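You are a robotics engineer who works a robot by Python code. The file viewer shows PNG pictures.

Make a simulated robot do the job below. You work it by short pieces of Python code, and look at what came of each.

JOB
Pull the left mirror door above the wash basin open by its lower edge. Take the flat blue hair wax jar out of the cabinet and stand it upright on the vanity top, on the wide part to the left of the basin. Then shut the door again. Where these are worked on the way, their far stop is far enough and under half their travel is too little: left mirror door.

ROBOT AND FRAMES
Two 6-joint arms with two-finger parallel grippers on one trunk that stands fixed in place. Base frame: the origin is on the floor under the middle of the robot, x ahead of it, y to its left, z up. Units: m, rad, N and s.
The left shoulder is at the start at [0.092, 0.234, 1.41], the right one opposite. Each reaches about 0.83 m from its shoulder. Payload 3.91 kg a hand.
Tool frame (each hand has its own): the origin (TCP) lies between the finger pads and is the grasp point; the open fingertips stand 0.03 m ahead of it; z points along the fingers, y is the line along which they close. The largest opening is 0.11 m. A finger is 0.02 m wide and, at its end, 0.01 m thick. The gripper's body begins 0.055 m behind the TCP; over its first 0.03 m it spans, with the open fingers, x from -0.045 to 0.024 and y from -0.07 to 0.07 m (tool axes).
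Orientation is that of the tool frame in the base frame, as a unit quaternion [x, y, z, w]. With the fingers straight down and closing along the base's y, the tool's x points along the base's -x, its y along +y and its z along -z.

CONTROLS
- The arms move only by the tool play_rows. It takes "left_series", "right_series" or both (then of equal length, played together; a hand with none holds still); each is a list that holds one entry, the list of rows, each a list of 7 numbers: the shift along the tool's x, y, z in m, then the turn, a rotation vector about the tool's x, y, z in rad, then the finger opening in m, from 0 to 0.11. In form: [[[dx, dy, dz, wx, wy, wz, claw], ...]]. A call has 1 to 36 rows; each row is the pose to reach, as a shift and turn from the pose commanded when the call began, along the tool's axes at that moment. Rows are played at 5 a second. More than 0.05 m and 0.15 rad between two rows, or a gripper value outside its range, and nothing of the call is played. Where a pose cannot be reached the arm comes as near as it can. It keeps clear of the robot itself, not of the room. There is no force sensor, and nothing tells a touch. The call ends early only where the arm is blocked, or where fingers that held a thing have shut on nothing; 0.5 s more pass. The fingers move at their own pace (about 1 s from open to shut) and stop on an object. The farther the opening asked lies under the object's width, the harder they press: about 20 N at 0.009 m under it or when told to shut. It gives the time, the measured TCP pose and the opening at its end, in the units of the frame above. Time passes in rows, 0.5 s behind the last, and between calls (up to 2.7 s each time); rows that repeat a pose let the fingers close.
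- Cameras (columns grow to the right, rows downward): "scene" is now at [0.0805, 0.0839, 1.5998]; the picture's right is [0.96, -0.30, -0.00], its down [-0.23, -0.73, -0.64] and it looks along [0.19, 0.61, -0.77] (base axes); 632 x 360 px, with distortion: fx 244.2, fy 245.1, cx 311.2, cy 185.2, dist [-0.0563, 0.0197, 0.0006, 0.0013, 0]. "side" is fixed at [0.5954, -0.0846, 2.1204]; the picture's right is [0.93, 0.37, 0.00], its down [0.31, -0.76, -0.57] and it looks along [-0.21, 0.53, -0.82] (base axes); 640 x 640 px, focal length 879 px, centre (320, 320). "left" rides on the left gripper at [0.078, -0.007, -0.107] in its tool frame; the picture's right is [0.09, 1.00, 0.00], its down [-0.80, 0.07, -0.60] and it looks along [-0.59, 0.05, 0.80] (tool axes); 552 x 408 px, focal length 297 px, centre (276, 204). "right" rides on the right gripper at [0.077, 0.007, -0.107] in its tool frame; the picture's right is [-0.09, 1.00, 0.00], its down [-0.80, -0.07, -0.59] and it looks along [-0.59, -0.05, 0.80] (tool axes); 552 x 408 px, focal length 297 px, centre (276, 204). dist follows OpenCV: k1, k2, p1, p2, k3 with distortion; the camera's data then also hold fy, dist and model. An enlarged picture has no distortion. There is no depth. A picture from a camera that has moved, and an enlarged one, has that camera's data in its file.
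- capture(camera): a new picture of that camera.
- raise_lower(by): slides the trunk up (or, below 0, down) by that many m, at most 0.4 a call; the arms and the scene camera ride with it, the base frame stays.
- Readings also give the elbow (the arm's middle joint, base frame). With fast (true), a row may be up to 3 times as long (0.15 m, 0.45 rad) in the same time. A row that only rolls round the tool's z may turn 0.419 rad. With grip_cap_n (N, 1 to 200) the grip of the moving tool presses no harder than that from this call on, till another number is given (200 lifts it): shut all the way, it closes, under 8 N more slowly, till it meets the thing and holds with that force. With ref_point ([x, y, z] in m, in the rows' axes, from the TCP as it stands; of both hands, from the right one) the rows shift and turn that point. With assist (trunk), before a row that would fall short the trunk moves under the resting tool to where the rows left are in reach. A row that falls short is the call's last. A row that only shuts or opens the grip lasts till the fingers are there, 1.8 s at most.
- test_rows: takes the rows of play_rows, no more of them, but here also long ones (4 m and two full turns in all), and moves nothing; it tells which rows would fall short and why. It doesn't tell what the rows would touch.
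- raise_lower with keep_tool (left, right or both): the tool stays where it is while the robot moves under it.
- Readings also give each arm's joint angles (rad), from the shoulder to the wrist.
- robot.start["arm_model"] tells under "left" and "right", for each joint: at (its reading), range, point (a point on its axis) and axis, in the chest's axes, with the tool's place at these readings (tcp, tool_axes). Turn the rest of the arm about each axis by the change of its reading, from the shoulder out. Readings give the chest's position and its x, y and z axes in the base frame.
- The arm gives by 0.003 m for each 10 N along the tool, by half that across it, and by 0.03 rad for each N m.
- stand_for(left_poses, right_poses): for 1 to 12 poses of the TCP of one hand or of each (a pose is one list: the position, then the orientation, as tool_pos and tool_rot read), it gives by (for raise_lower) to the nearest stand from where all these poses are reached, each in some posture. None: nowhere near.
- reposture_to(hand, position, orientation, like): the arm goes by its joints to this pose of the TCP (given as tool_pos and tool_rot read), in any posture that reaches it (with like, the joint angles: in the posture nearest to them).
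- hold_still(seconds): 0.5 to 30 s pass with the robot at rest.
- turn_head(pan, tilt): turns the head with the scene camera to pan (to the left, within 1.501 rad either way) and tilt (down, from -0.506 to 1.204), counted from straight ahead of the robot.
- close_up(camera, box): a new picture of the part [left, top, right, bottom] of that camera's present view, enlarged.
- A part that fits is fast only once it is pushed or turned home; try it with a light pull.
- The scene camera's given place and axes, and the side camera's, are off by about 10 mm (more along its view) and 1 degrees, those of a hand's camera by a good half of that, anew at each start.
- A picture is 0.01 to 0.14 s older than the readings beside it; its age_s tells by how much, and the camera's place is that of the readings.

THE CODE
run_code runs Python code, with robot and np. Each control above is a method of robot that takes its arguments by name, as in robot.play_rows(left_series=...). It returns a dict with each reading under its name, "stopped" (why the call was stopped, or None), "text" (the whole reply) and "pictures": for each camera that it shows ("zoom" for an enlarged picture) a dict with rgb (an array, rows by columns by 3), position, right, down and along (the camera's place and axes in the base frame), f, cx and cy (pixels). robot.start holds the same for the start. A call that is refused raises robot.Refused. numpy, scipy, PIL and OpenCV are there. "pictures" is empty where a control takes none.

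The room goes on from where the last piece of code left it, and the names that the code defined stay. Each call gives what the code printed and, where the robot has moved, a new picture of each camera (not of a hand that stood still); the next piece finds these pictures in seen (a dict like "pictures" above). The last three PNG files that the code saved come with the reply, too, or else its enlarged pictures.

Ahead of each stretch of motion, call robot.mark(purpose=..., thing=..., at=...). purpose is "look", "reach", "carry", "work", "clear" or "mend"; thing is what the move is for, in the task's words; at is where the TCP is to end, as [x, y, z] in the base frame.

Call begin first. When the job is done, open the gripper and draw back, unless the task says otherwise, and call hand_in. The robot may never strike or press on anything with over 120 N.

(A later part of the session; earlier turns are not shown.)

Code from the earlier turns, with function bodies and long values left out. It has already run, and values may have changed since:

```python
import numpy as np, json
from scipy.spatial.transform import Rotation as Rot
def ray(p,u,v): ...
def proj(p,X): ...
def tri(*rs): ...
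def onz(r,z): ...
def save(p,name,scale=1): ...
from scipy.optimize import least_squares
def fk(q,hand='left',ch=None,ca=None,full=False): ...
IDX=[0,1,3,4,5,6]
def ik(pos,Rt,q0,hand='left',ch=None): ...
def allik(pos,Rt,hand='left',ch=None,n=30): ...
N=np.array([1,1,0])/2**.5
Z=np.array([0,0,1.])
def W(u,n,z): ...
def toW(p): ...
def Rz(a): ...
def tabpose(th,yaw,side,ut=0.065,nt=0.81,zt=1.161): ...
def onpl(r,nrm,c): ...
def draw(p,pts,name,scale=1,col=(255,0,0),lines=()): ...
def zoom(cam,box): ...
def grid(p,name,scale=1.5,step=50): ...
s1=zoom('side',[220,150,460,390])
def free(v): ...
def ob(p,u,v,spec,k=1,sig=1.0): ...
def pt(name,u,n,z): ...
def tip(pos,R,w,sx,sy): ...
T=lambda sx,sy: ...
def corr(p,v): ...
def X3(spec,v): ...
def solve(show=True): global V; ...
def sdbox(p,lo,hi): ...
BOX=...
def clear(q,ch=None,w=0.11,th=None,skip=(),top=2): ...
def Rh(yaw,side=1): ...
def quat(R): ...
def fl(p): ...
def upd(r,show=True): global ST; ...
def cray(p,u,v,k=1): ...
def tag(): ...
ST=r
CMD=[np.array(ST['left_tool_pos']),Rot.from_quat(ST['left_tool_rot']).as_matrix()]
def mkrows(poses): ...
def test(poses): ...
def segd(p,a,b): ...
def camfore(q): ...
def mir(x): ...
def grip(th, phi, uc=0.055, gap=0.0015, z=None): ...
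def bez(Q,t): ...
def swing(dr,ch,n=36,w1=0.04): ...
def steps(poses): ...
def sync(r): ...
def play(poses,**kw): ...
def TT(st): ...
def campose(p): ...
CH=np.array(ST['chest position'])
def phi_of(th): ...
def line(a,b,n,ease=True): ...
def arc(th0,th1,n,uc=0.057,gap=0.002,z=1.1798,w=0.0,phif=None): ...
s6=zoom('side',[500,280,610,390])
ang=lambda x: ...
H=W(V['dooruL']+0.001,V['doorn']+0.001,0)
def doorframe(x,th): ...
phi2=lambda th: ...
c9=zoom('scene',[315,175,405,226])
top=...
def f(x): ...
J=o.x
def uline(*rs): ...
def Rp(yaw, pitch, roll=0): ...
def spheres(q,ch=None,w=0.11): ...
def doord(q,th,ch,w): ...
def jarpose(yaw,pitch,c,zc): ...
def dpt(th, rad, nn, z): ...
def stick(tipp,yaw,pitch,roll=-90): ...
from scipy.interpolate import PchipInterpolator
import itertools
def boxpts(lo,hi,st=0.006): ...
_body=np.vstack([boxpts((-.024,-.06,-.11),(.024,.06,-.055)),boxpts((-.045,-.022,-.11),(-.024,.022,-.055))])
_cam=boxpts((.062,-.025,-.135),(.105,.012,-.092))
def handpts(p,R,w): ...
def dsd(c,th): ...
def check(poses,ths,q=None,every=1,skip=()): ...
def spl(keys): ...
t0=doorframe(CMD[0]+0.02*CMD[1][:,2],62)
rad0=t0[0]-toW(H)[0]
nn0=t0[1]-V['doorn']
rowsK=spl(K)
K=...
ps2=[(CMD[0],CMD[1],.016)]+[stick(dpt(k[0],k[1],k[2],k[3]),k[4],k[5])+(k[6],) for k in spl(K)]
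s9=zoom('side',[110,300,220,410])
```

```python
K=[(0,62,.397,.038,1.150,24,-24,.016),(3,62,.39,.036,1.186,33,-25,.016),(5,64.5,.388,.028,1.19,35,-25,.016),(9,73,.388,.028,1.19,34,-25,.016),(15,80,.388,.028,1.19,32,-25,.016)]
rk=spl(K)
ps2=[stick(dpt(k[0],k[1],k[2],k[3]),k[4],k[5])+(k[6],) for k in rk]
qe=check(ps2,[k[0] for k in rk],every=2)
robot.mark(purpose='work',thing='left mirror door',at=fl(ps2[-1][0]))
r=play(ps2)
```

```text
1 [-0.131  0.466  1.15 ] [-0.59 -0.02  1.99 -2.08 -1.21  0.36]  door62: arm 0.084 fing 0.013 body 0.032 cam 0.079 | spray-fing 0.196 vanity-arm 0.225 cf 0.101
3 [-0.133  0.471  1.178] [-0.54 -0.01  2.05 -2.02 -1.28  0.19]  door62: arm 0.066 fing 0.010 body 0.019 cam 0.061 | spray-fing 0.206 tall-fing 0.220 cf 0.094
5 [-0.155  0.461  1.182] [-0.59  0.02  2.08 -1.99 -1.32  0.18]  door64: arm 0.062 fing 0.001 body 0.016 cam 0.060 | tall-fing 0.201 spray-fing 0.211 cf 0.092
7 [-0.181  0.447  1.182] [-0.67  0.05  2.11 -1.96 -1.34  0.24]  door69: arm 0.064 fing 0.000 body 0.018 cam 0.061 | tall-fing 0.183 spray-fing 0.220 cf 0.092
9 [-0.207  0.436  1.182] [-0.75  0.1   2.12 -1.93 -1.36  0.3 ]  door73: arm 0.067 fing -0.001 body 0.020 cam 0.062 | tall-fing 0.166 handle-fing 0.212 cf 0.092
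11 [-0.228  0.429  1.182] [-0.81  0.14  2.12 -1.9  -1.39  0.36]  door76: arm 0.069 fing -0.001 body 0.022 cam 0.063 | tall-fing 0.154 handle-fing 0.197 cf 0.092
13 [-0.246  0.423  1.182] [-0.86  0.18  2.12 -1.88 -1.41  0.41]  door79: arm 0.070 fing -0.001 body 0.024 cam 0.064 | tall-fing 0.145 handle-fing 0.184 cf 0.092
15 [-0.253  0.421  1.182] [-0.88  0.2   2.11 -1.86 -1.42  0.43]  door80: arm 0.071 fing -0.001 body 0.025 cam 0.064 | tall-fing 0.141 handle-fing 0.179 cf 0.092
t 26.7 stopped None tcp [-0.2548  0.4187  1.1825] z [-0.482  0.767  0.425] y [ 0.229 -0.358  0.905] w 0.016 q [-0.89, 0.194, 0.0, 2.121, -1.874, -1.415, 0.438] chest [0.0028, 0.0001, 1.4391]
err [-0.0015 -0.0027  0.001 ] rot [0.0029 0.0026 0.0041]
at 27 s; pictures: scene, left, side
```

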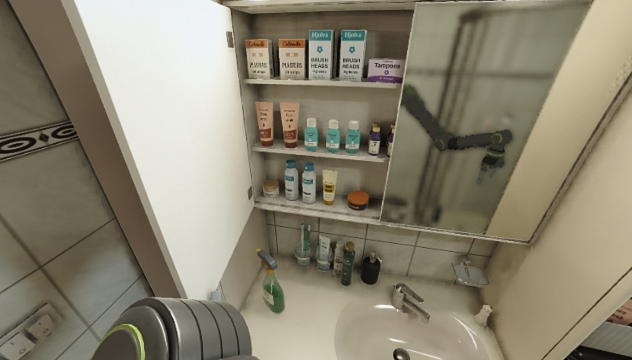

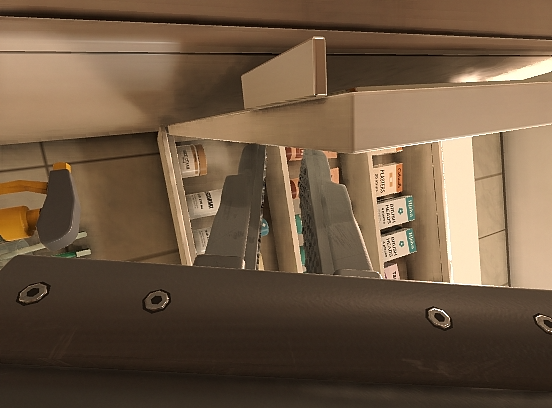

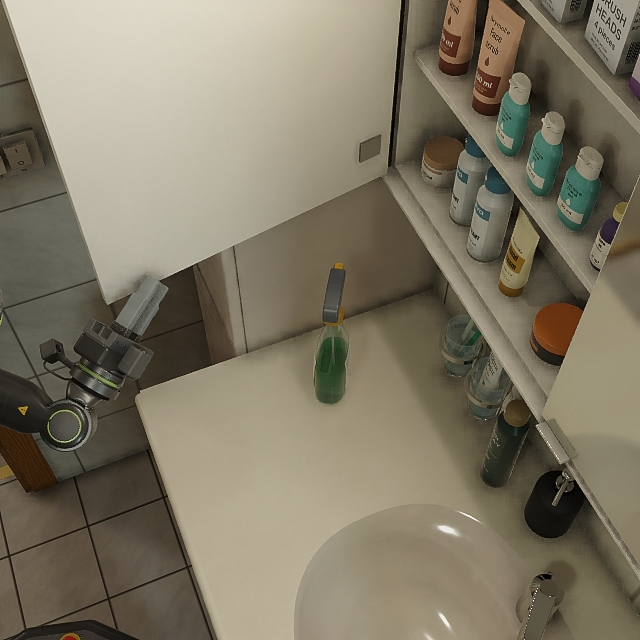

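```python
tag();S5=seen['side']
def door_angle(x):
    d=toW(x-H);return np.degrees(np.arctan2(-d[1],d[0])+np.arctan2(0.0135,0.451))
TH=door_angle(onz(cray(S5,108,305),V['tabz0']));print(TH)
YJ,PJ=3,25
pj,Rj=jarpose(YJ,PJ,J,1.2125)
ppre=pj+W(0.001,-0.075,0.012)
qs=np.array(ST['left_joint angles']);qs,_=ik(CMD[0],CMD[1],qs,ch=CH)
qp,e=ik(ppre,Rj,[0.3,0.7,0,1.7,-0.1,-1.2,-2.2],ch=CH);print(qp,e)
def jpath(Q,n,wf):
    out=[]
    for i in range(1,n+1):
        x=i/n;t=0.25*x+0.75*(3*x*x-2*x**3);p,R=fk(bez(Q,t),ch=CH);out.append((p,Rot.from_matrix(R).as_matrix(),wf(t)))
    return out
ps3=jpath([qs,[-0.45,-0.02,0,2.15,-1.6,-1.2,-0.2],[0.15,0.35,0,2.15,-0.55,-1.35,-1.9],qp],24,lambda t:float(np.interp(t,[0,.15,.7],[.016,.016,.094])))
qe=check(ps3,TH,every=2);print(steps(ps3));t=test(ps3)
```

```text
80.73229992025351
[ 0.3023  0.7429  0.      1.7582 -0.1414 -1.3366 -2.19  ] 1.2433822498013355e-12
1 [-0.249  0.425  1.179] [-0.86  0.19  2.12 -1.85 -1.41  0.41]  door81: arm 0.078 fing 0.008 body 0.033 cam 0.063 | tall-fing 0.142 handle-fing 0.182 cf 0.092
3 [-0.233  0.439  1.17 ] [-0.79  0.17  2.12 -1.8  -1.38  0.3 ]  door81: arm 0.090 fing 0.027 body 0.052 cam 0.062 | tall-fing 0.144 handle-fing 0.193 cf 0.090
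5 [-0.208  0.463  1.159] [-0.69  0.14  2.13 -1.72 -1.35  0.12]  door81: arm 0.112 fing 0.057 body 0.082 cam 0.060 | tall-fing 0.152 spray-fing 0.192 cf 0.089
7 [-0.174  0.497  1.149] [-0.57  0.14  2.13 -1.58 -1.32 -0.13]  door81: arm 0.141 fing 0.098 body 0.122 cam 0.068 | spray-fing 0.154 tall-fing 0.172 cf 0.090
9 [-0.131  0.539  1.143] [-0.42  0.16  2.13 -1.4  -1.3  -0.46]  door81: arm 0.139 fing 0.149 body 0.165 cam 0.103 | spray-fing 0.125 spray-body 0.194 cf 0.095
11 [-0.08   0.586  1.146] [-0.26  0.21  2.11 -1.17 -1.3  -0.82]  door81: arm 0.116 fing 0.200 body 0.201 cam 0.145 | spray-fing 0.121 shelf0-fing 0.185 cf 0.104
13 [-0.03   0.632  1.158] [-0.11  0.28  2.08 -0.94 -1.3  -1.19]  door81: arm 0.079 fing 0.243 body 0.233 cam 0.195 | shelf0-fing 0.135 spray-fing 0.147 cf 0.111
15 [0.011 0.675 1.176] [ 0.03  0.38  2.03 -0.71 -1.32 -1.53]  door81: arm 0.054 fing 0.272 body 0.264 cam 0.246 | rdoor-fing 0.092 shelf0-fing 0.094 cf 0.113
17 [0.036 0.713 1.195] [ 0.14  0.49  1.97 -0.5  -1.33 -1.8 ]  door81: arm 0.047 fing 0.291 body 0.283 cam 0.285 | rdoor-fing 0.048 shelf0-fing 0.063 cf 0.113
19 [0.043 0.746 1.21 ] [ 0.22  0.59  1.9  -0.34 -1.33 -2.  ]  door81: arm 0.044 fing 0.301 body 0.294 cam 0.312 | rdoor-fing 0.017 shelf0-fing 0.037 cf 0.113
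21 [0.037 0.774 1.221] [ 0.27  0.67  1.83 -0.23 -1.34 -2.12]  door81: arm 0.043 fing 0.300 body 0.294 cam 0.323 | rdoor-fing 0.003 shelf0-fing 0.018 cf 0.113
23 [0.026 0.793 1.227] [ 0.3   0.73  1.77 -0.16 -1.34 -2.18]  door81: arm 0.040 fing 0.293 body 0.289 cam 0.323 | rdoor-fing 0.009 shelf0-fing 0.015 cf 0.113
24 [0.022 0.798 1.229] [ 0.3   0.74  1.76 -0.14 -1.34 -2.19]  door81: arm 0.039 fing 0.290 body 0.286 cam 0.322 | rdoor-fing 0.013 shelf0-fing 0.017 cf 0.113
(np.float64(0.03518566893365506), 0.15182204786369172)
every row is in reach
at 27 s; pictures: scene, side
```

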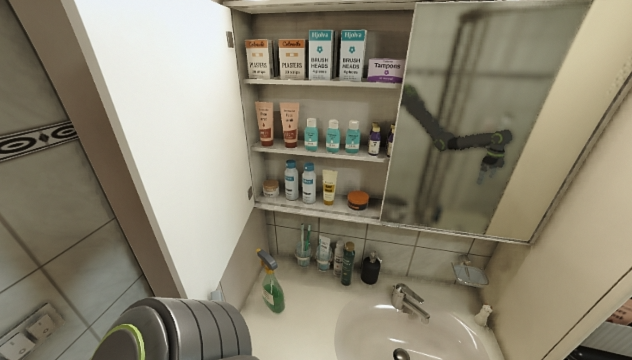

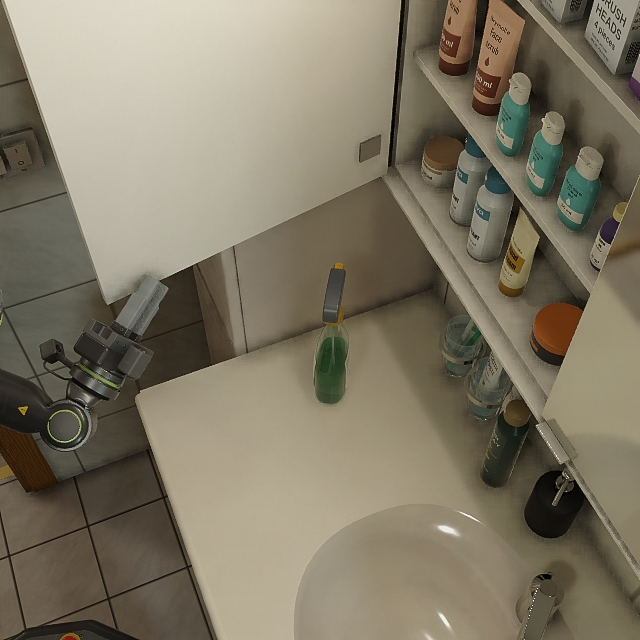

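```python
BOX.update(rdoor=([0.096,0.811,1.17],[0.6,0.83,1.9]),rtab=([0.106,0.798,1.177],[0.165,0.82,1.184]))
def cpath(Q,n,wf,lin=0.3):
    out=[]
    for i in range(1,n+1):
        x=i/n;t=lin*x+(1-lin)*(3*x*x-2*x**3);k=bez(Q,t);out.append((W(*k[:3]),Rp(*k[3:6]),wf(t)))
    return out
ppre=pj+W(0.001,-0.085,0.014)
ps3=cpath([[*toW(CMD[0]),32,-25,-90],[-0.10,0.50,1.185,26,-10,-66],[0.02,0.62,1.235,12,20,-6],[*toW(ppre),YJ,PJ,0]],22,lambda t:float(np.interp(t,[0,.15,.7],[.016,.016,.094])))
qe=check(ps3,TH,every=2);print(steps(ps3));print(robot.test_rows(left_series=[mkrows(ps3)])['text'])
```

```text
1 [-0.245  0.426  1.182] [-0.86  0.19  2.13 -1.86 -1.39  0.38]  door81: arm 0.078 fing 0.011 body 0.035 cam 0.062 | tall-fing 0.144 handle-fing 0.184 cf 0.092
3 [-0.219  0.44   1.183] [-0.8   0.15  2.17 -1.84 -1.31  0.21]  door81: arm 0.093 fing 0.039 body 0.060 cam 0.059 | tall-fing 0.154 handle-fing 0.201 cf 0.093
5 [-0.183  0.462  1.186] [-0.71  0.09  2.22 -1.77 -1.21 -0.08]  door81: arm 0.118 fing 0.077 body 0.093 cam 0.055 | tall-fing 0.175 spray-fing 0.207 cf 0.097
7 [-0.141  0.492  1.192] [-0.59  0.06  2.27 -1.62 -1.13 -0.49]  door81: arm 0.153 fing 0.119 body 0.122 cam 0.076 | spray-fing 0.188 tall-fing 0.203 cf 0.104
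9 [-0.098  0.529  1.2  ] [-0.43  0.08  2.31 -1.39 -1.14 -0.99]  door81: arm 0.156 fing 0.160 body 0.154 cam 0.121 | spray-fing 0.178 spray-body 0.229 cf 0.111
11 [-0.059  0.571  1.209] [-0.24  0.17  2.31 -1.12 -1.27 -1.45]  door81: arm 0.124 fing 0.197 body 0.189 cam 0.172 | spray-fing 0.177 shelf0-fing 0.202 cf 0.113
13 [-0.026  0.618  1.218] [-0.07  0.32  2.27 -0.86 -1.43 -1.77]  door81: arm 0.066 fing 0.225 body 0.221 cam 0.221 | shelf0-fing 0.155 rtab-fing 0.169 cf 0.113
15 [-0.002  0.665  1.225] [ 0.07  0.48  2.17 -0.6  -1.53 -1.96]  door81: arm 0.034 fing 0.249 body 0.249 cam 0.263 | shelf0-fing 0.110 rdoor-fing 0.114 cf 0.113
17 [0.012 0.711 1.229] [ 0.17  0.6   2.05 -0.39 -1.52 -2.07]  door81: arm 0.030 fing 0.270 body 0.269 cam 0.294 | rdoor-fing 0.068 shelf0-fing 0.071 cf 0.113
19 [0.02  0.751 1.231] [ 0.23  0.68  1.93 -0.25 -1.46 -2.14]  door81: arm 0.033 fing 0.282 body 0.280 cam 0.312 | rdoor-fing 0.033 shelf0-fing 0.039 cf 0.113
21 [0.022 0.779 1.231] [ 0.28  0.73  1.83 -0.17 -1.39 -2.18]  door81: arm 0.035 fing 0.287 body 0.284 cam 0.319 | rdoor-fing 0.019 shelf0-fing 0.021 cf 0.113
22 [0.022 0.788 1.231] [ 0.29  0.74  1.8  -0.15 -1.37 -2.19]  door81: arm 0.036 fing 0.288 body 0.284 cam 0.321 | rdoor-fing 0.016 shelf0-fing 0.019 cf 0.113
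(np.float64(0.029314829809805744), 0.14298107155055162)
every row is in reach
at 27 s; pictures: scene, side
```

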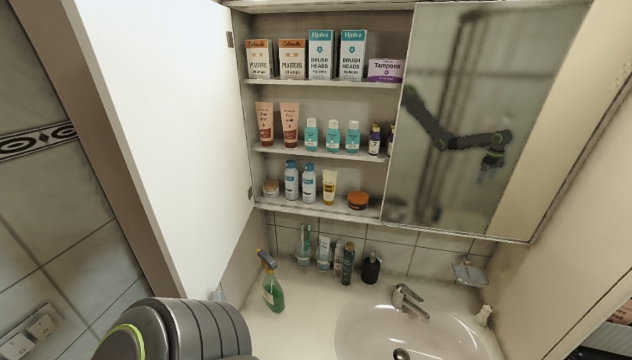

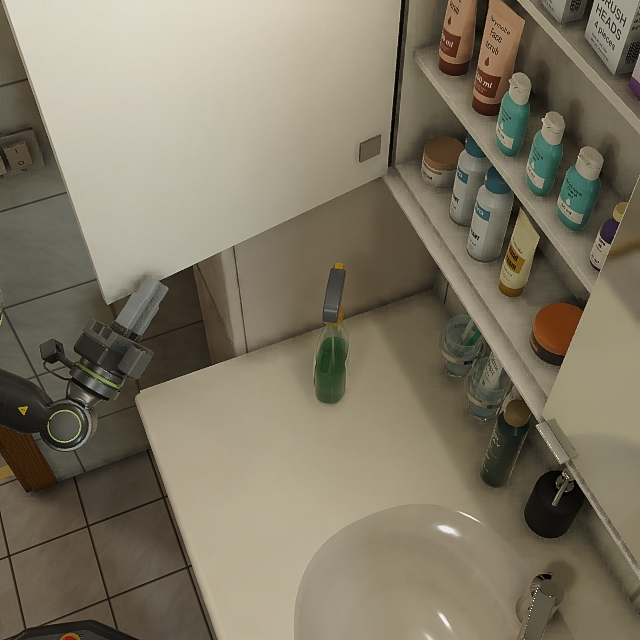

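```python
robot.mark(purpose='reach',thing='flat blue hair wax jar',at=fl(ppre))
r=play(ps3)
s10=zoom('side',[440,270,600,430]);l5=zoom('left',[110,40,450,290])
save(s10,'a.png',1.5);save(l5,'b.png',2)
```

```text
t 31.9 stopped None tcp [0.0202 0.7845 1.2335] z [-0.048  0.905 -0.422] y [ 0.999  0.053 -0.   ] w 0.0945 q [0.278, 0.749, 0.0, 1.836, -0.143, -1.393, -2.182] chest [0.0065, 0.0017, 1.439]
err [-0.002  -0.0038  0.0028] rot [ 0.0011 -0.0004  0.0007]
at 32 s; pictures: scene, left, side, a.png, b.png
```

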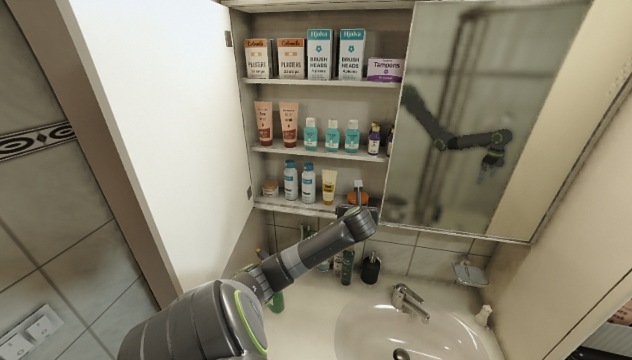

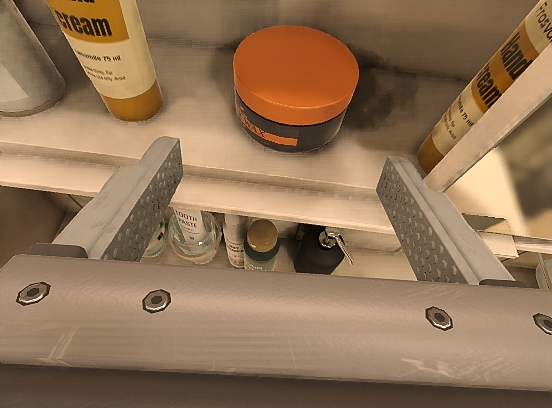

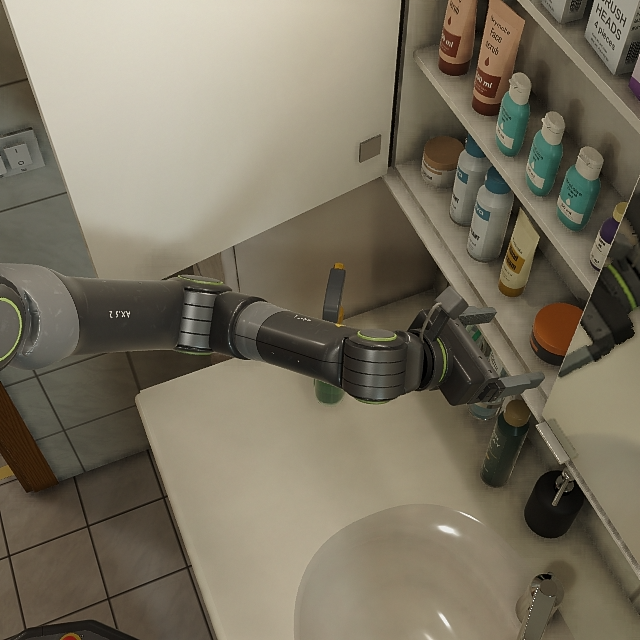

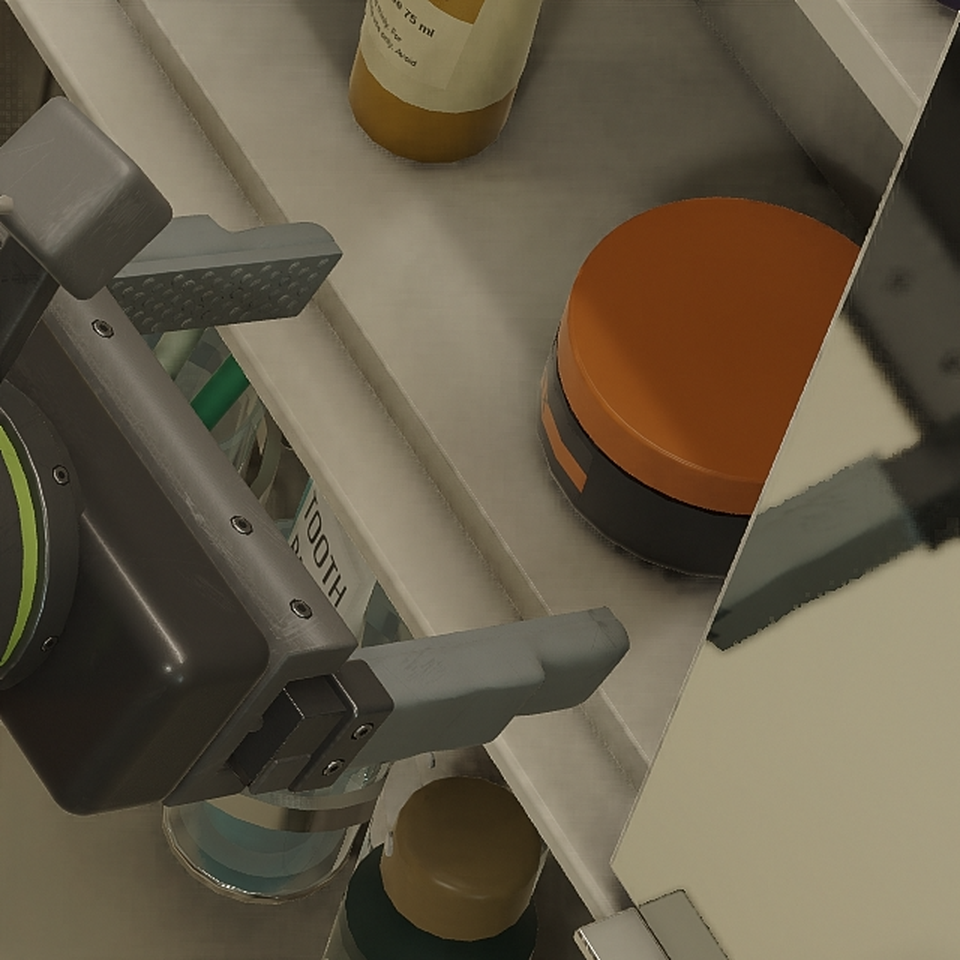

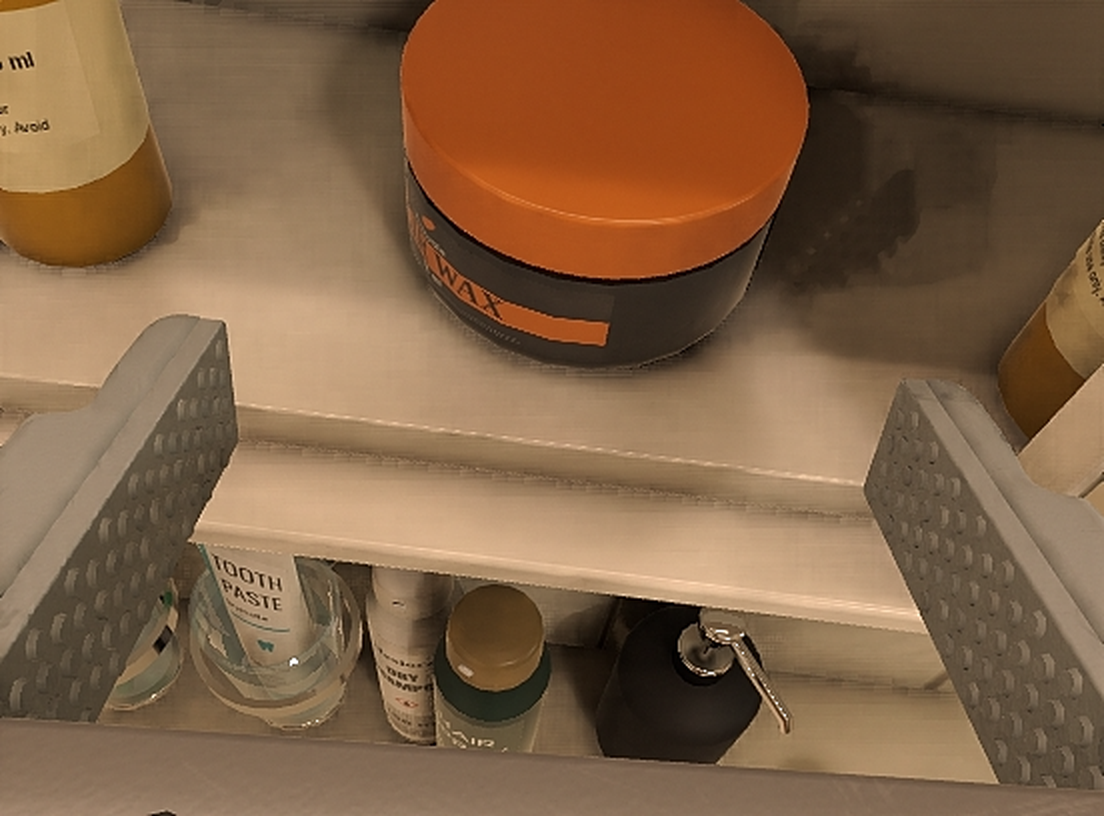

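```python
tag();L5=seen['left'];ST5=ST
top2=[cray(l5,*p,2) for p in [(402,70),(432,5),(750,8),(808,105),(770,172),(700,210),(600,220),(500,190),(430,135)]]+[cray(L5,292,26)]
def f2(x,rs,z=None): return [np.linalg.norm(toW(onz(r_,x[2] if z is None else z))[:2]-x[:2])-x[3] for r_ in rs]
print(least_squares(f2,J,args=(top2,J[2])).x)
o=least_squares(f2,J,args=(top2+top[:8],));print(o.x,o.fun.round(4))
print('label corner',[toW(x) if i==0 else x for i,x in enumerate(tri(cray(l5,607,346,2),cray(s10,583,492,1.5),cray(c9,612,470,2)))])
print('shelf',uline(cray(l5,600,452,2),cray(s6,150,610,1.5)))
T5=TT(ST5);print(proj(corr(s10,V),X3(T5(1,-1),V))*1.5,(341,254),proj(corr(l5,V),X3(T5(1,-1),V))*2,(224,322))
print('rdoor',toW(onpl(cray(L5,440,193),N,0.8145)),toW(onpl(cray(L5,423,181),N,0.8275)))
pj,Rj=jarpose(YJ,PJ,o.x,1.2125)
OFF=CMD[0]-np.array(ST['left_tool_pos'])
ps4=cpath([[*toW(CMD[0]),YJ,PJ,0],[*toW(pj+OFF+W(0,-.03,.005)),YJ,PJ,0],[*toW(pj+OFF),YJ,PJ,0]],8,lambda t:.094-.004*t)
qe=check([(p-OFF,R,w) for p,R,w in ps4],TH,every=2)
qe=check([(p-OFF,R,w) for p,R,w in ps4[-1:]],TH,skip=('shelf0','rdoor','rtab'))
```

```text
[0.0208 0.874  1.2284 0.0339]
[0.0196 0.887  1.2201 0.037 ] [-0.0014 -0.0025  0.0003  0.0019  0.0011  0.0011  0.0012  0.     -0.001
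 -0.0027  0.0022  0.0017  0.002   0.0014  0.0001 -0.0009 -0.0016 -0.003 ]
label corner [array([0.027 , 0.8439, 1.1999]), [0.0032, 0.002, 0.0014]]
shelf [0.     0.8482 1.1535]
[335.3476 260.7897] (341, 254) [221.7978 307.3504] (224, 322)
rdoor [0.1031 0.8145 1.2069] [0.1006 0.8275 1.1978]
1 [0.02  0.793 1.232] [ 0.29  0.75  1.79 -0.14 -1.36 -2.19]  door81: arm 0.035 fing 0.287 body 0.283 cam 0.319 | rdoor-fing 0.016 shelf0-fing 0.020 cf 0.113
3 [0.02  0.823 1.226] [ 0.34  0.76  1.66 -0.12 -1.27 -2.2 ]  door81: arm 0.045 fing 0.293 body 0.288 cam 0.324 | rdoor-fing 0.014 shelf0-fing 0.015 cf 0.113
5 [0.02  0.854 1.221] [ 0.39  0.76  1.52 -0.12 -1.17 -2.21]  door81: arm 0.057 fing 0.298 body 0.293 cam 0.329 | shelf0-fing 0.009 rdoor-fing 0.013 cf 0.113
7 [0.02  0.874 1.217] [ 0.43  0.76  1.43 -0.11 -1.11 -2.23]  door81: arm 0.066 fing 0.302 body 0.296 cam 0.332 | shelf0-fing 0.006 shelf0-body 0.011 cf 0.113
8 [0.02  0.878 1.217] [ 0.44  0.76  1.4  -0.11 -1.1  -2.23]  door81: arm 0.069 fing 0.303 body 0.297 cam 0.333 | shelf0-fing 0.005 shelf0-body 0.009 cf 0.113
1 [0.02  0.878 1.217] [ 0.44  0.76  1.4  -0.11 -1.1  -2.23]  door81: arm 0.069 fing 0.303 body 0.297 cam 0.333 | tube-fing 0.016 tube-body 0.023 cf 0.113
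at 32 s; pictures: none, as the robot has not moved
```

```python
l6=zoom('left',[360,130,552,272]);l7=zoom('left',[190,15,400,170]);s11=zoom('side',[440,270,600,430])
print(l5['position'],L5['position'],l6['position'],l5['along'],L5['along'],l6['along'])
print(toW(campose(l5)[0]),toW(campose(l6)[0]),toW(ST['left_tool_pos']))
ref=[X3(sp,V) for sp in [('rtuL','tabn','tabz'),('rtuL','doorn','tabz'),('rtuR','doorn','tabz'),('rtuR','tabn','tabz')]]
circ=[W(J[0]+J[3]*np.cos(a),J[1]+J[3]*np.sin(a),J[2]) for a in np.linspace(0,6.28,24)]
tp=[X3(T5(a,b),V) for a in(1,-1) for b in(1,-1)]
draw(corr(l6,V),ref+tp,'a.png',2);draw(corr(l7,V),circ,'b.png',2);draw(corr(s11,V),ref+circ+tp,'c.png',1.5)
print([proj(corr(c9,V),x)*2 for x in ref], proj(corr(l5,V),X3(pt('dot',0,0,0),V))*2,proj(corr(l5,V),X3(pt('soapsp',0,0,0),V))*2)
```

```text
[0.5207 0.4967 1.3491] [0.5207 0.4967 1.3491] [0.5207 0.4967 1.3491] [ 0.3587  0.3213 -0.8764] [ 0.3587  0.3213 -0.8764] [ 0.3587  0.3213 -0.8764]
[0.0213 0.7824 1.2327] [0.0213 0.7824 1.2327] [0.0202 0.7845 1.2335]
[array([951.6386, 694.0931]), array([949.7652, 658.0897]), array([1197.7673,  691.4638]), array([1203.3922,  728.4578])] [465.846  656.8989] [789.7482 712.3146]
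at 32 s; pictures: a.png, b.png, c.png
```

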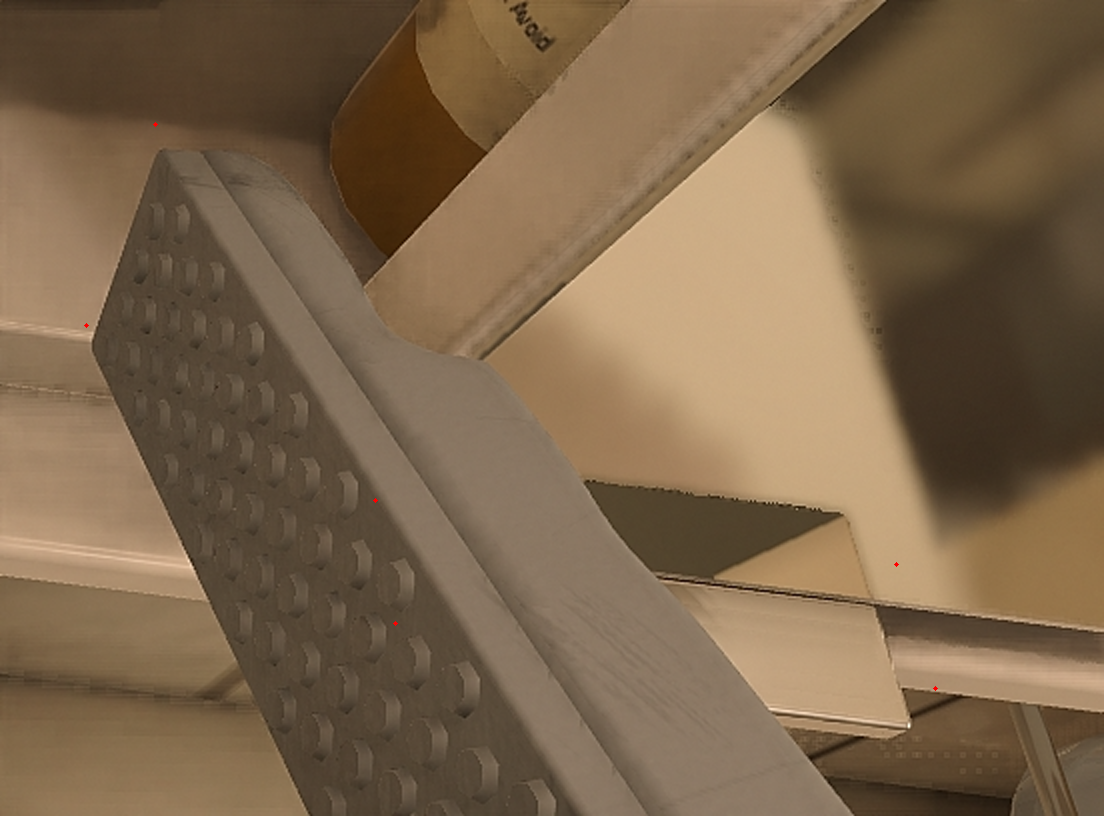

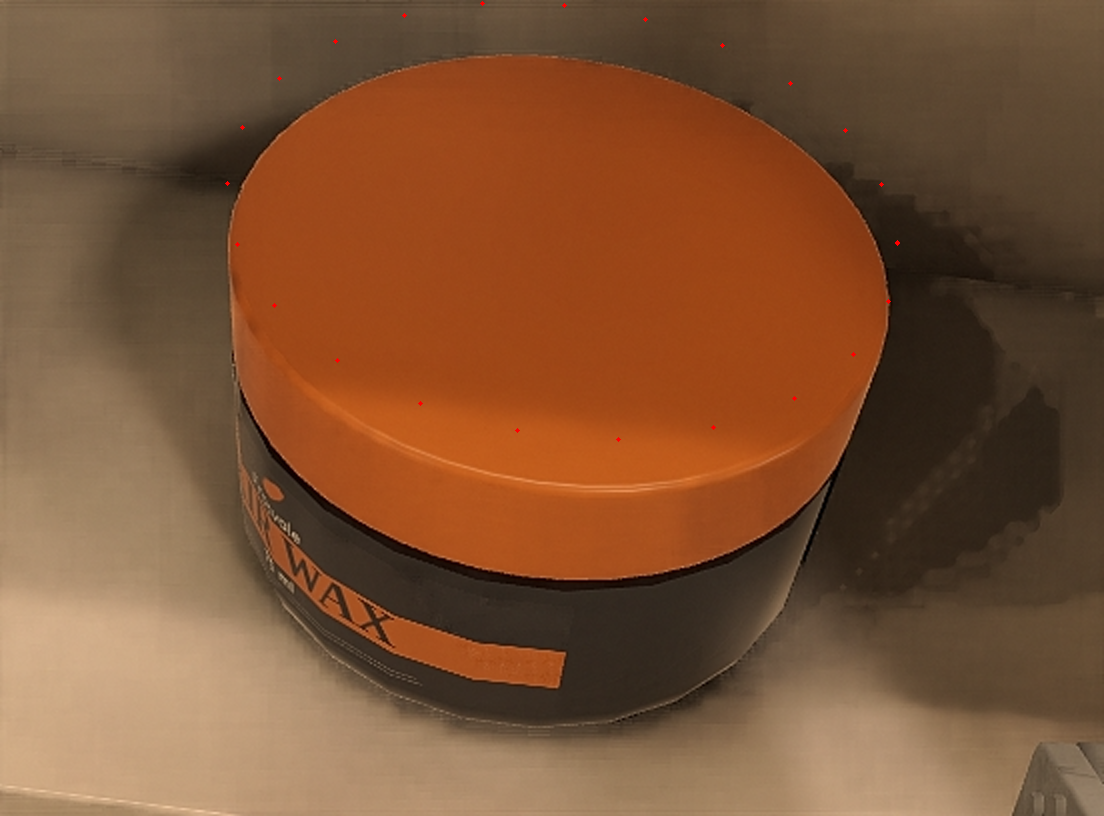

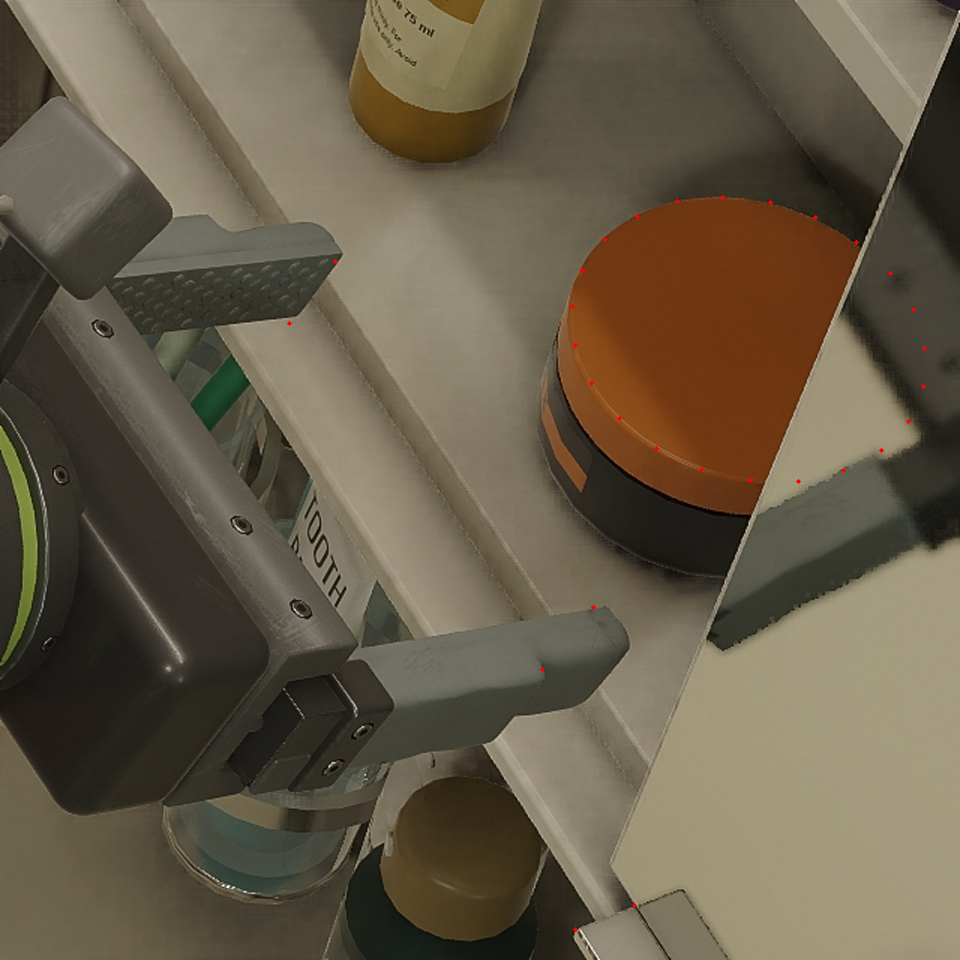

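```python
pj,Rj=jarpose(YJ,PJ,(0.0205,0.8825),1.2115)
ps4=cpath([[*toW(CMD[0]),YJ,PJ,0],[*toW(pj+OFF+W(0,-.03,.005)),YJ,PJ,0],[*toW(pj+OFF),YJ,PJ,0]],8,lambda t:.094)
robot.mark(purpose='reach',thing='flat blue hair wax jar',at=fl(pj))
r=play(ps4+[(ps4[-1][0],ps4[-1][1],0.055)])
s12=zoom('side',[460,250,620,410])
```

```text
t 34.7 stopped None tcp [0.0213 0.8759 1.2155] z [-0.05   0.905 -0.423] y [ 0.998  0.055 -0.   ] w 0.0715 q [0.429, 0.754, 0.0, 1.442, -0.12, -1.126, -2.22] chest [0.007, 0.002, 1.439]
err [-0.0016 -0.0014  0.0025] rot [-0.0006  0.0007  0.0026]
at 35 s; pictures: scene, left, side, 104_zoom.png
```

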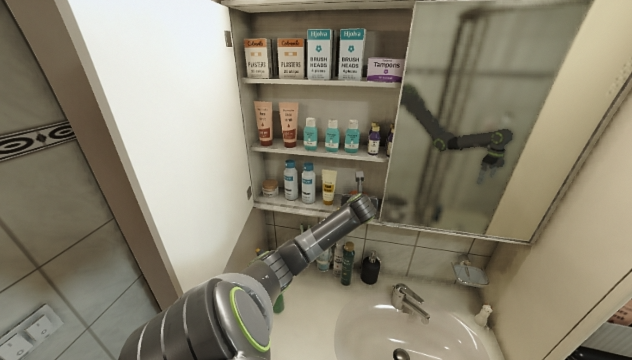

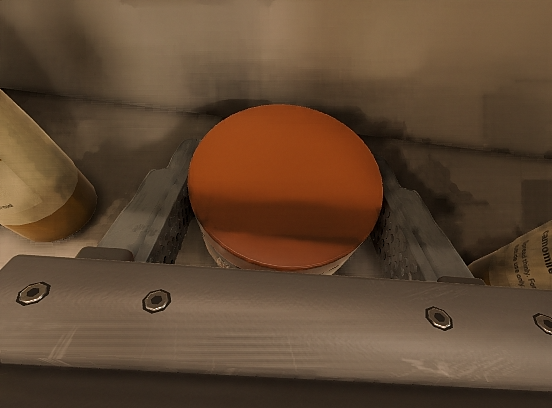

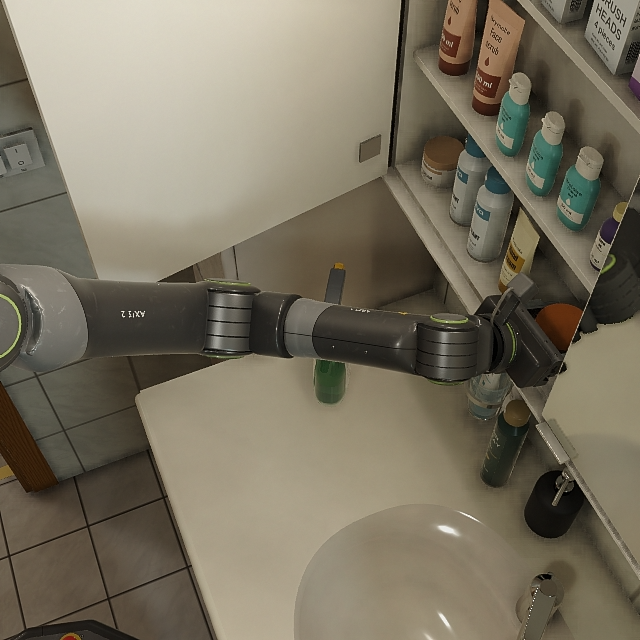

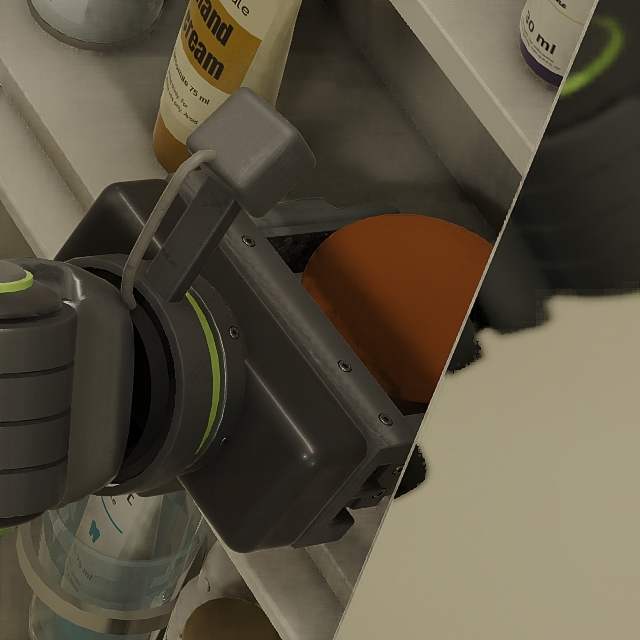

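```python
tag();L6=seen['left'];ST6=ST
ZG=ST['left_tool_pos'][2]-1.190   # TCP above the jar's foot
PL=(-0.16,0.53);YP=28
pp_,Rpl=jarpose(YP,PJ,PL,0);pp_[2]=V['vanz']+ZG
a=toW(CMD[0]);b=toW(pp_)
K=[(0,a[0],a[1],a[2],YJ),(3,a[0],a[1]-.012,a[2]+.016,YJ),(7,a[0],0.785,a[2]+.021,YJ+1),(10,.022,0.705,1.215,11),(13,.005,0.64,1.15,18),(17,-.06,.57,1.02,24),(21,-.13,.53,0.91,27),(25,b[0],b[1],b[2]+.028,YP)]
ps5=[(W(*k[:3]),Rp(k[3],PJ),0.055) for k in spl(K)]
qe=check([(p,R,.072) for p,R,w in ps5],TH,every=2);print(steps(ps5));print(robot.test_rows(left_series=[mkrows(ps5)])['text'])
```

```text
1 [0.023 0.876 1.217] [ 0.44  0.75  1.41 -0.12 -1.11 -2.23]  door81: arm 0.070 fing 0.314 body 0.299 cam 0.335 | shelf0-fing 0.005 rdoor-body 0.010 cf 0.113
3 [0.023 0.865 1.229] [ 0.43  0.76  1.48 -0.1  -1.16 -2.23]  door81: arm 0.065 fing 0.312 body 0.297 cam 0.334 | rdoor-body 0.010 shelf0-fing 0.017 cf 0.113
5 [0.023 0.833 1.232] [ 0.37  0.76  1.62 -0.12 -1.26 -2.21]  door81: arm 0.052 fing 0.308 body 0.293 cam 0.329 | rdoor-body 0.018 rdoor-fing 0.021 cf 0.113
7 [0.023 0.785 1.234] [ 0.3   0.73  1.81 -0.16 -1.4  -2.19]  door81: arm 0.039 fing 0.300 body 0.286 cam 0.322 | shelf0-fing 0.022 rdoor-fing 0.027 cf 0.113
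9 [0.023 0.731 1.224] [ 0.24  0.62  1.97 -0.31 -1.55 -2.19]  door81: arm 0.044 fing 0.295 body 0.285 cam 0.320 | shelf0-fing 0.052 rdoor-fing 0.053 cf 0.113
11 [0.019 0.682 1.2  ] [ 0.17  0.45  2.05 -0.52 -1.61 -2.21]  door81: arm 0.061 fing 0.284 body 0.279 cam 0.314 | shelf0-fing 0.089 rtab-fing 0.091 cf 0.113
13 [0.005 0.64  1.15 ] [ 0.04  0.29  2.06 -0.71 -1.54 -2.16]  door81: arm 0.086 fing 0.264 body 0.262 cam 0.296 | shelf0-fing 0.129 rtab-fing 0.136 cf 0.113
15 [-0.023  0.602  1.087] [-0.12  0.17  2.01 -0.85 -1.4  -2.02]  door81: arm 0.116 fing 0.244 body 0.235 cam 0.265 | spray-fing 0.135 shelf0-fing 0.182 cf 0.113
17 [-0.06  0.57  1.02] [-0.26  0.13  1.9  -0.95 -1.25 -1.81]  door81: arm 0.141 fing 0.238 body 0.223 cam 0.227 | spray-fing 0.117 spray-body 0.182 cf 0.113
19 [-0.099  0.545  0.959] [-0.35  0.12  1.74 -1.04 -1.14 -1.59]  door81: arm 0.155 fing 0.247 body 0.224 cam 0.204 | spray-fing 0.116 vanity-fing 0.138 cf 0.113
21 [-0.13  0.53  0.91] [-0.38  0.13  1.58 -1.11 -1.06 -1.39]  door81: arm 0.156 fing 0.269 body 0.241 cam 0.201 | vanity-fing 0.089 vanity-body 0.092 cf 0.113
23 [-0.148  0.524  0.875] [-0.36  0.14  1.43 -1.17 -1.02 -1.24]  door81: arm 0.151 fing 0.293 body 0.263 cam 0.211 | vanity-fing 0.053 vanity-body 0.057 cf 0.113
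25 [-0.156  0.522  0.857] [-0.35  0.14  1.35 -1.2  -1.   -1.17]  door81: arm 0.148 fing 0.307 body 0.276 cam 0.219 | vanity-fing 0.036 vanity-body 0.040 cf 0.113
(np.float64(0.043074038530861725), 0.04795266820737951)
every row is in reach
at 35 s; pictures: scene, side
```

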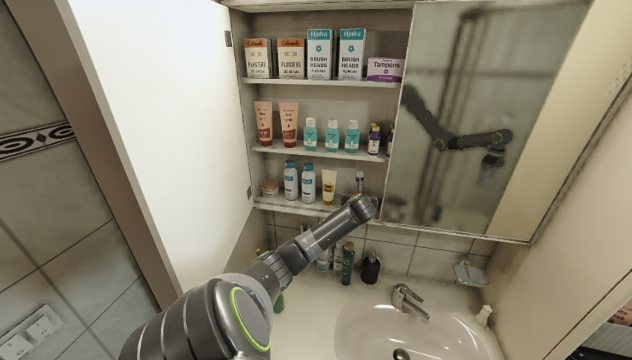

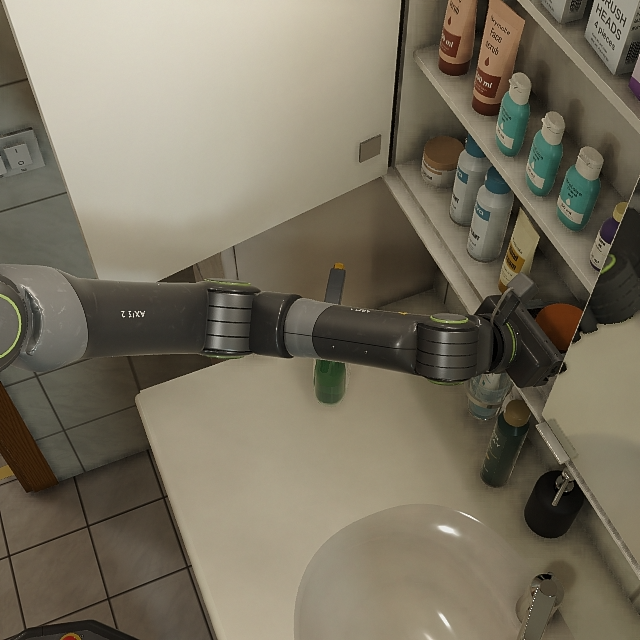

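```python
robot.mark(purpose='carry',thing='flat blue hair wax jar',at=fl(pp_))
r=play(ps5)
s13=zoom('side',[170,380,370,580]);l8=zoom('left',[100,0,450,258])
save(s13,'a.png',1.5);save(l8,'b.png',2)
```

```text
t 40.7 stopped None tcp [-0.1544  0.5196  0.8587] z [-0.428  0.8   -0.421] y [ 0.882  0.472 -0.001] w 0.0715 q [-0.358, 0.138, 0.0, 1.361, -1.208, -1.004, -1.168] chest [0.0048, 0.0007, 1.4395]
err [ 0.0013 -0.0024  0.0013] rot [0.0023 0.0002 0.0026]
at 41 s; pictures: scene, left, side, a.png, b.png
```

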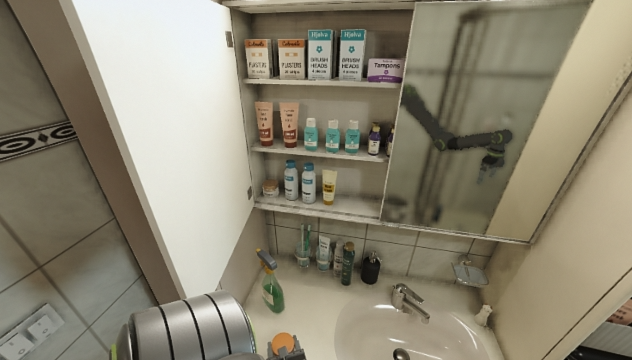

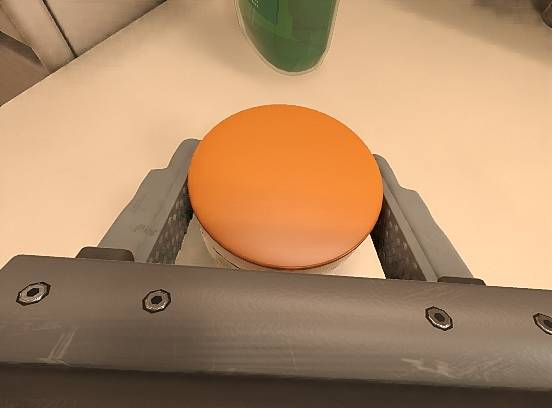

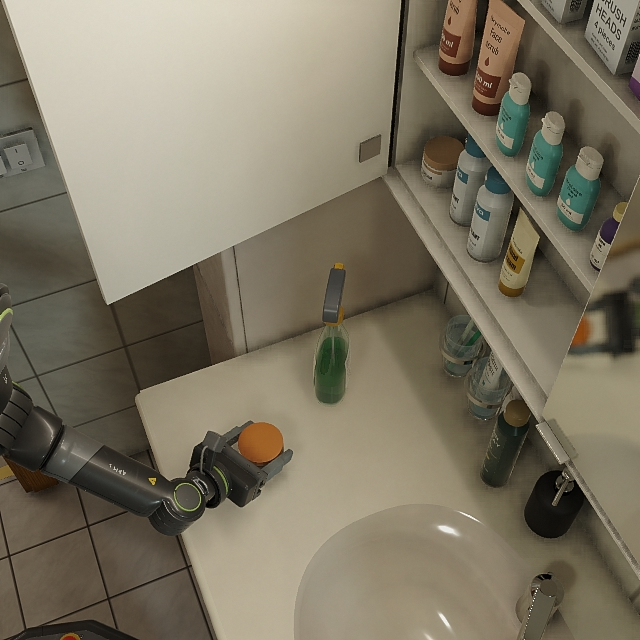

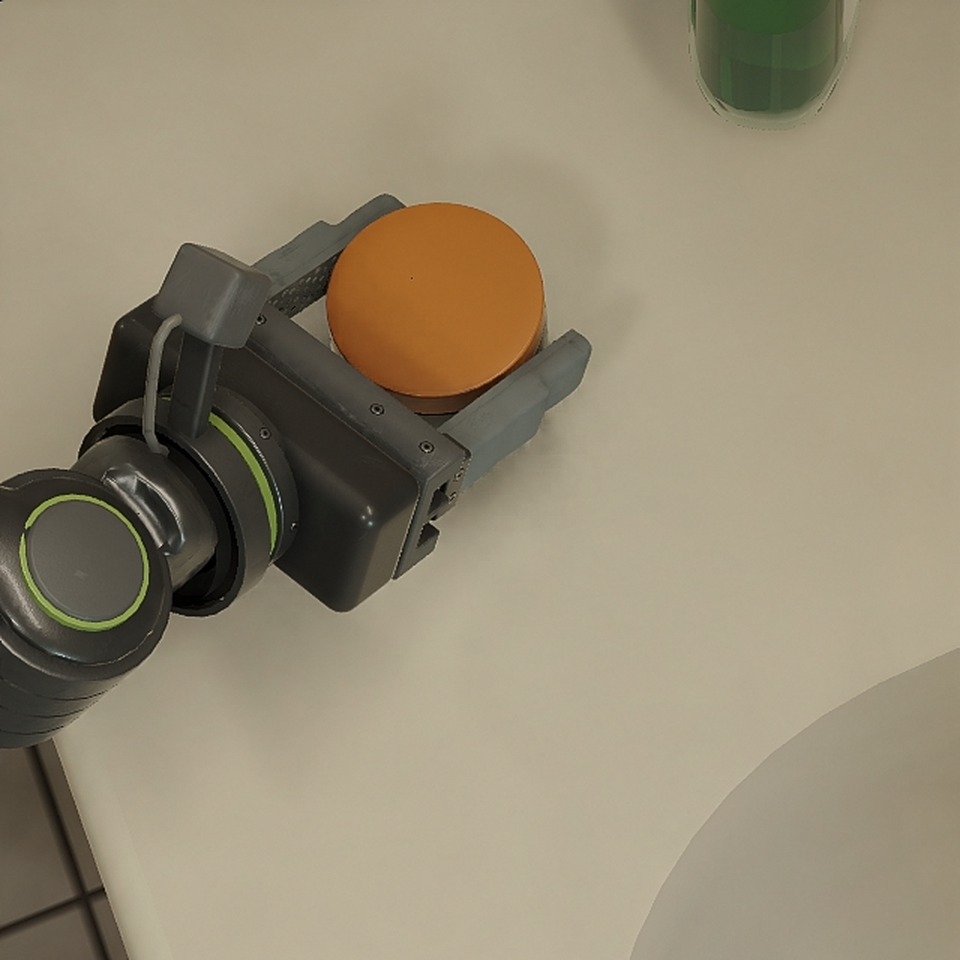

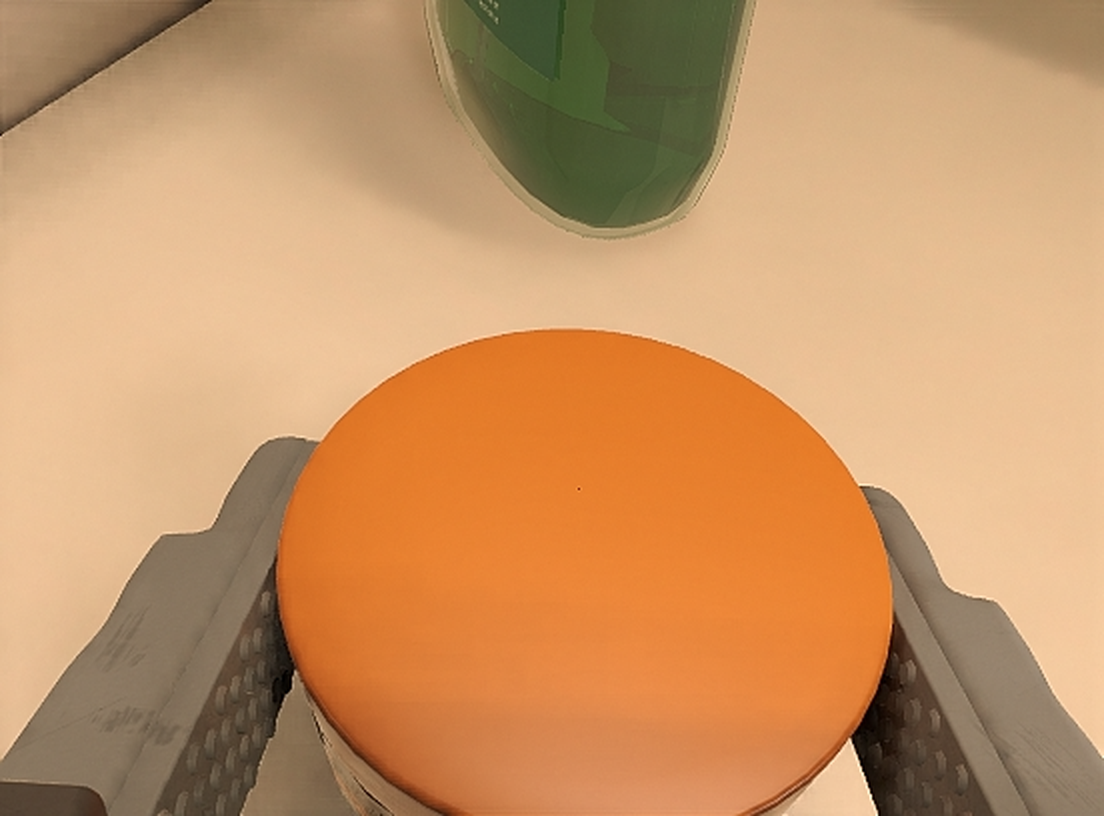

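```python
tag();L7=seen['left']
x,e=tri(cray(L7,76.5,58),cray(s1,109,811,1.5));print(toW(x),e)
x,e=tri(cray(l8,612,238,2),cray(s13,762,130,1.5));print(toW(x),e)
def nline(*rs):
    rr=[]
    for o_,d_ in rs:
        o2=o_-N*(o_@N);d2=d_-N*(d_@N);rr.append((o2,d2/np.linalg.norm(d2)))
    return toW(tri(*rr)[0])
print(nline(cray(L7,1,106),cray(s9,300,489)))
T7=TT(ST);print([ (proj(corr(s13,V),X3(T7(1,b),V))*1.5) for b in (1,-1)],toW(campose(L7)[0]),ZG)
lid=[cray(l8,*p,2) for p in [(565,329),(400,372),(300,470),(278,570),(750,376),(860,490),(892,600)]]
o=least_squares(lambda x:f2([*x,0.036],lid),[-.16,.53,.87]);print('lid by hand cam',o.x)
lid6=[ray(corr(dict(l8,position=L6['position'],right=L6['right'],down=L6['down'],along=L6['along']),V),p[0]/2,p[1]/2) for p in [(565,329),(400,372),(300,470),(278,570),(750,376),(860,490),(892,600)]]
o=least_squares(lambda x:f2([*x,0.036],lid6),[.02,.88,1.22]);print('lid on shelf',o.x)
```

```text
[-0.3791  0.5791  0.7891] [0.0, 0.0]
[-0.2225  0.6719  0.784 ] [0.0016, 0.0016]
[-0.3725  0.      0.7944]
[array([563.8402, 333.5194]), array([402.718 , 214.1947])] [-0.1536  0.518   0.8577] 0.025500000000000078
lid by hand cam [-0.1576  0.5246  0.8676]
lid on shelf [0.0206 0.8807 1.2248]
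at 41 s; pictures: none, as the robot has not moved
```

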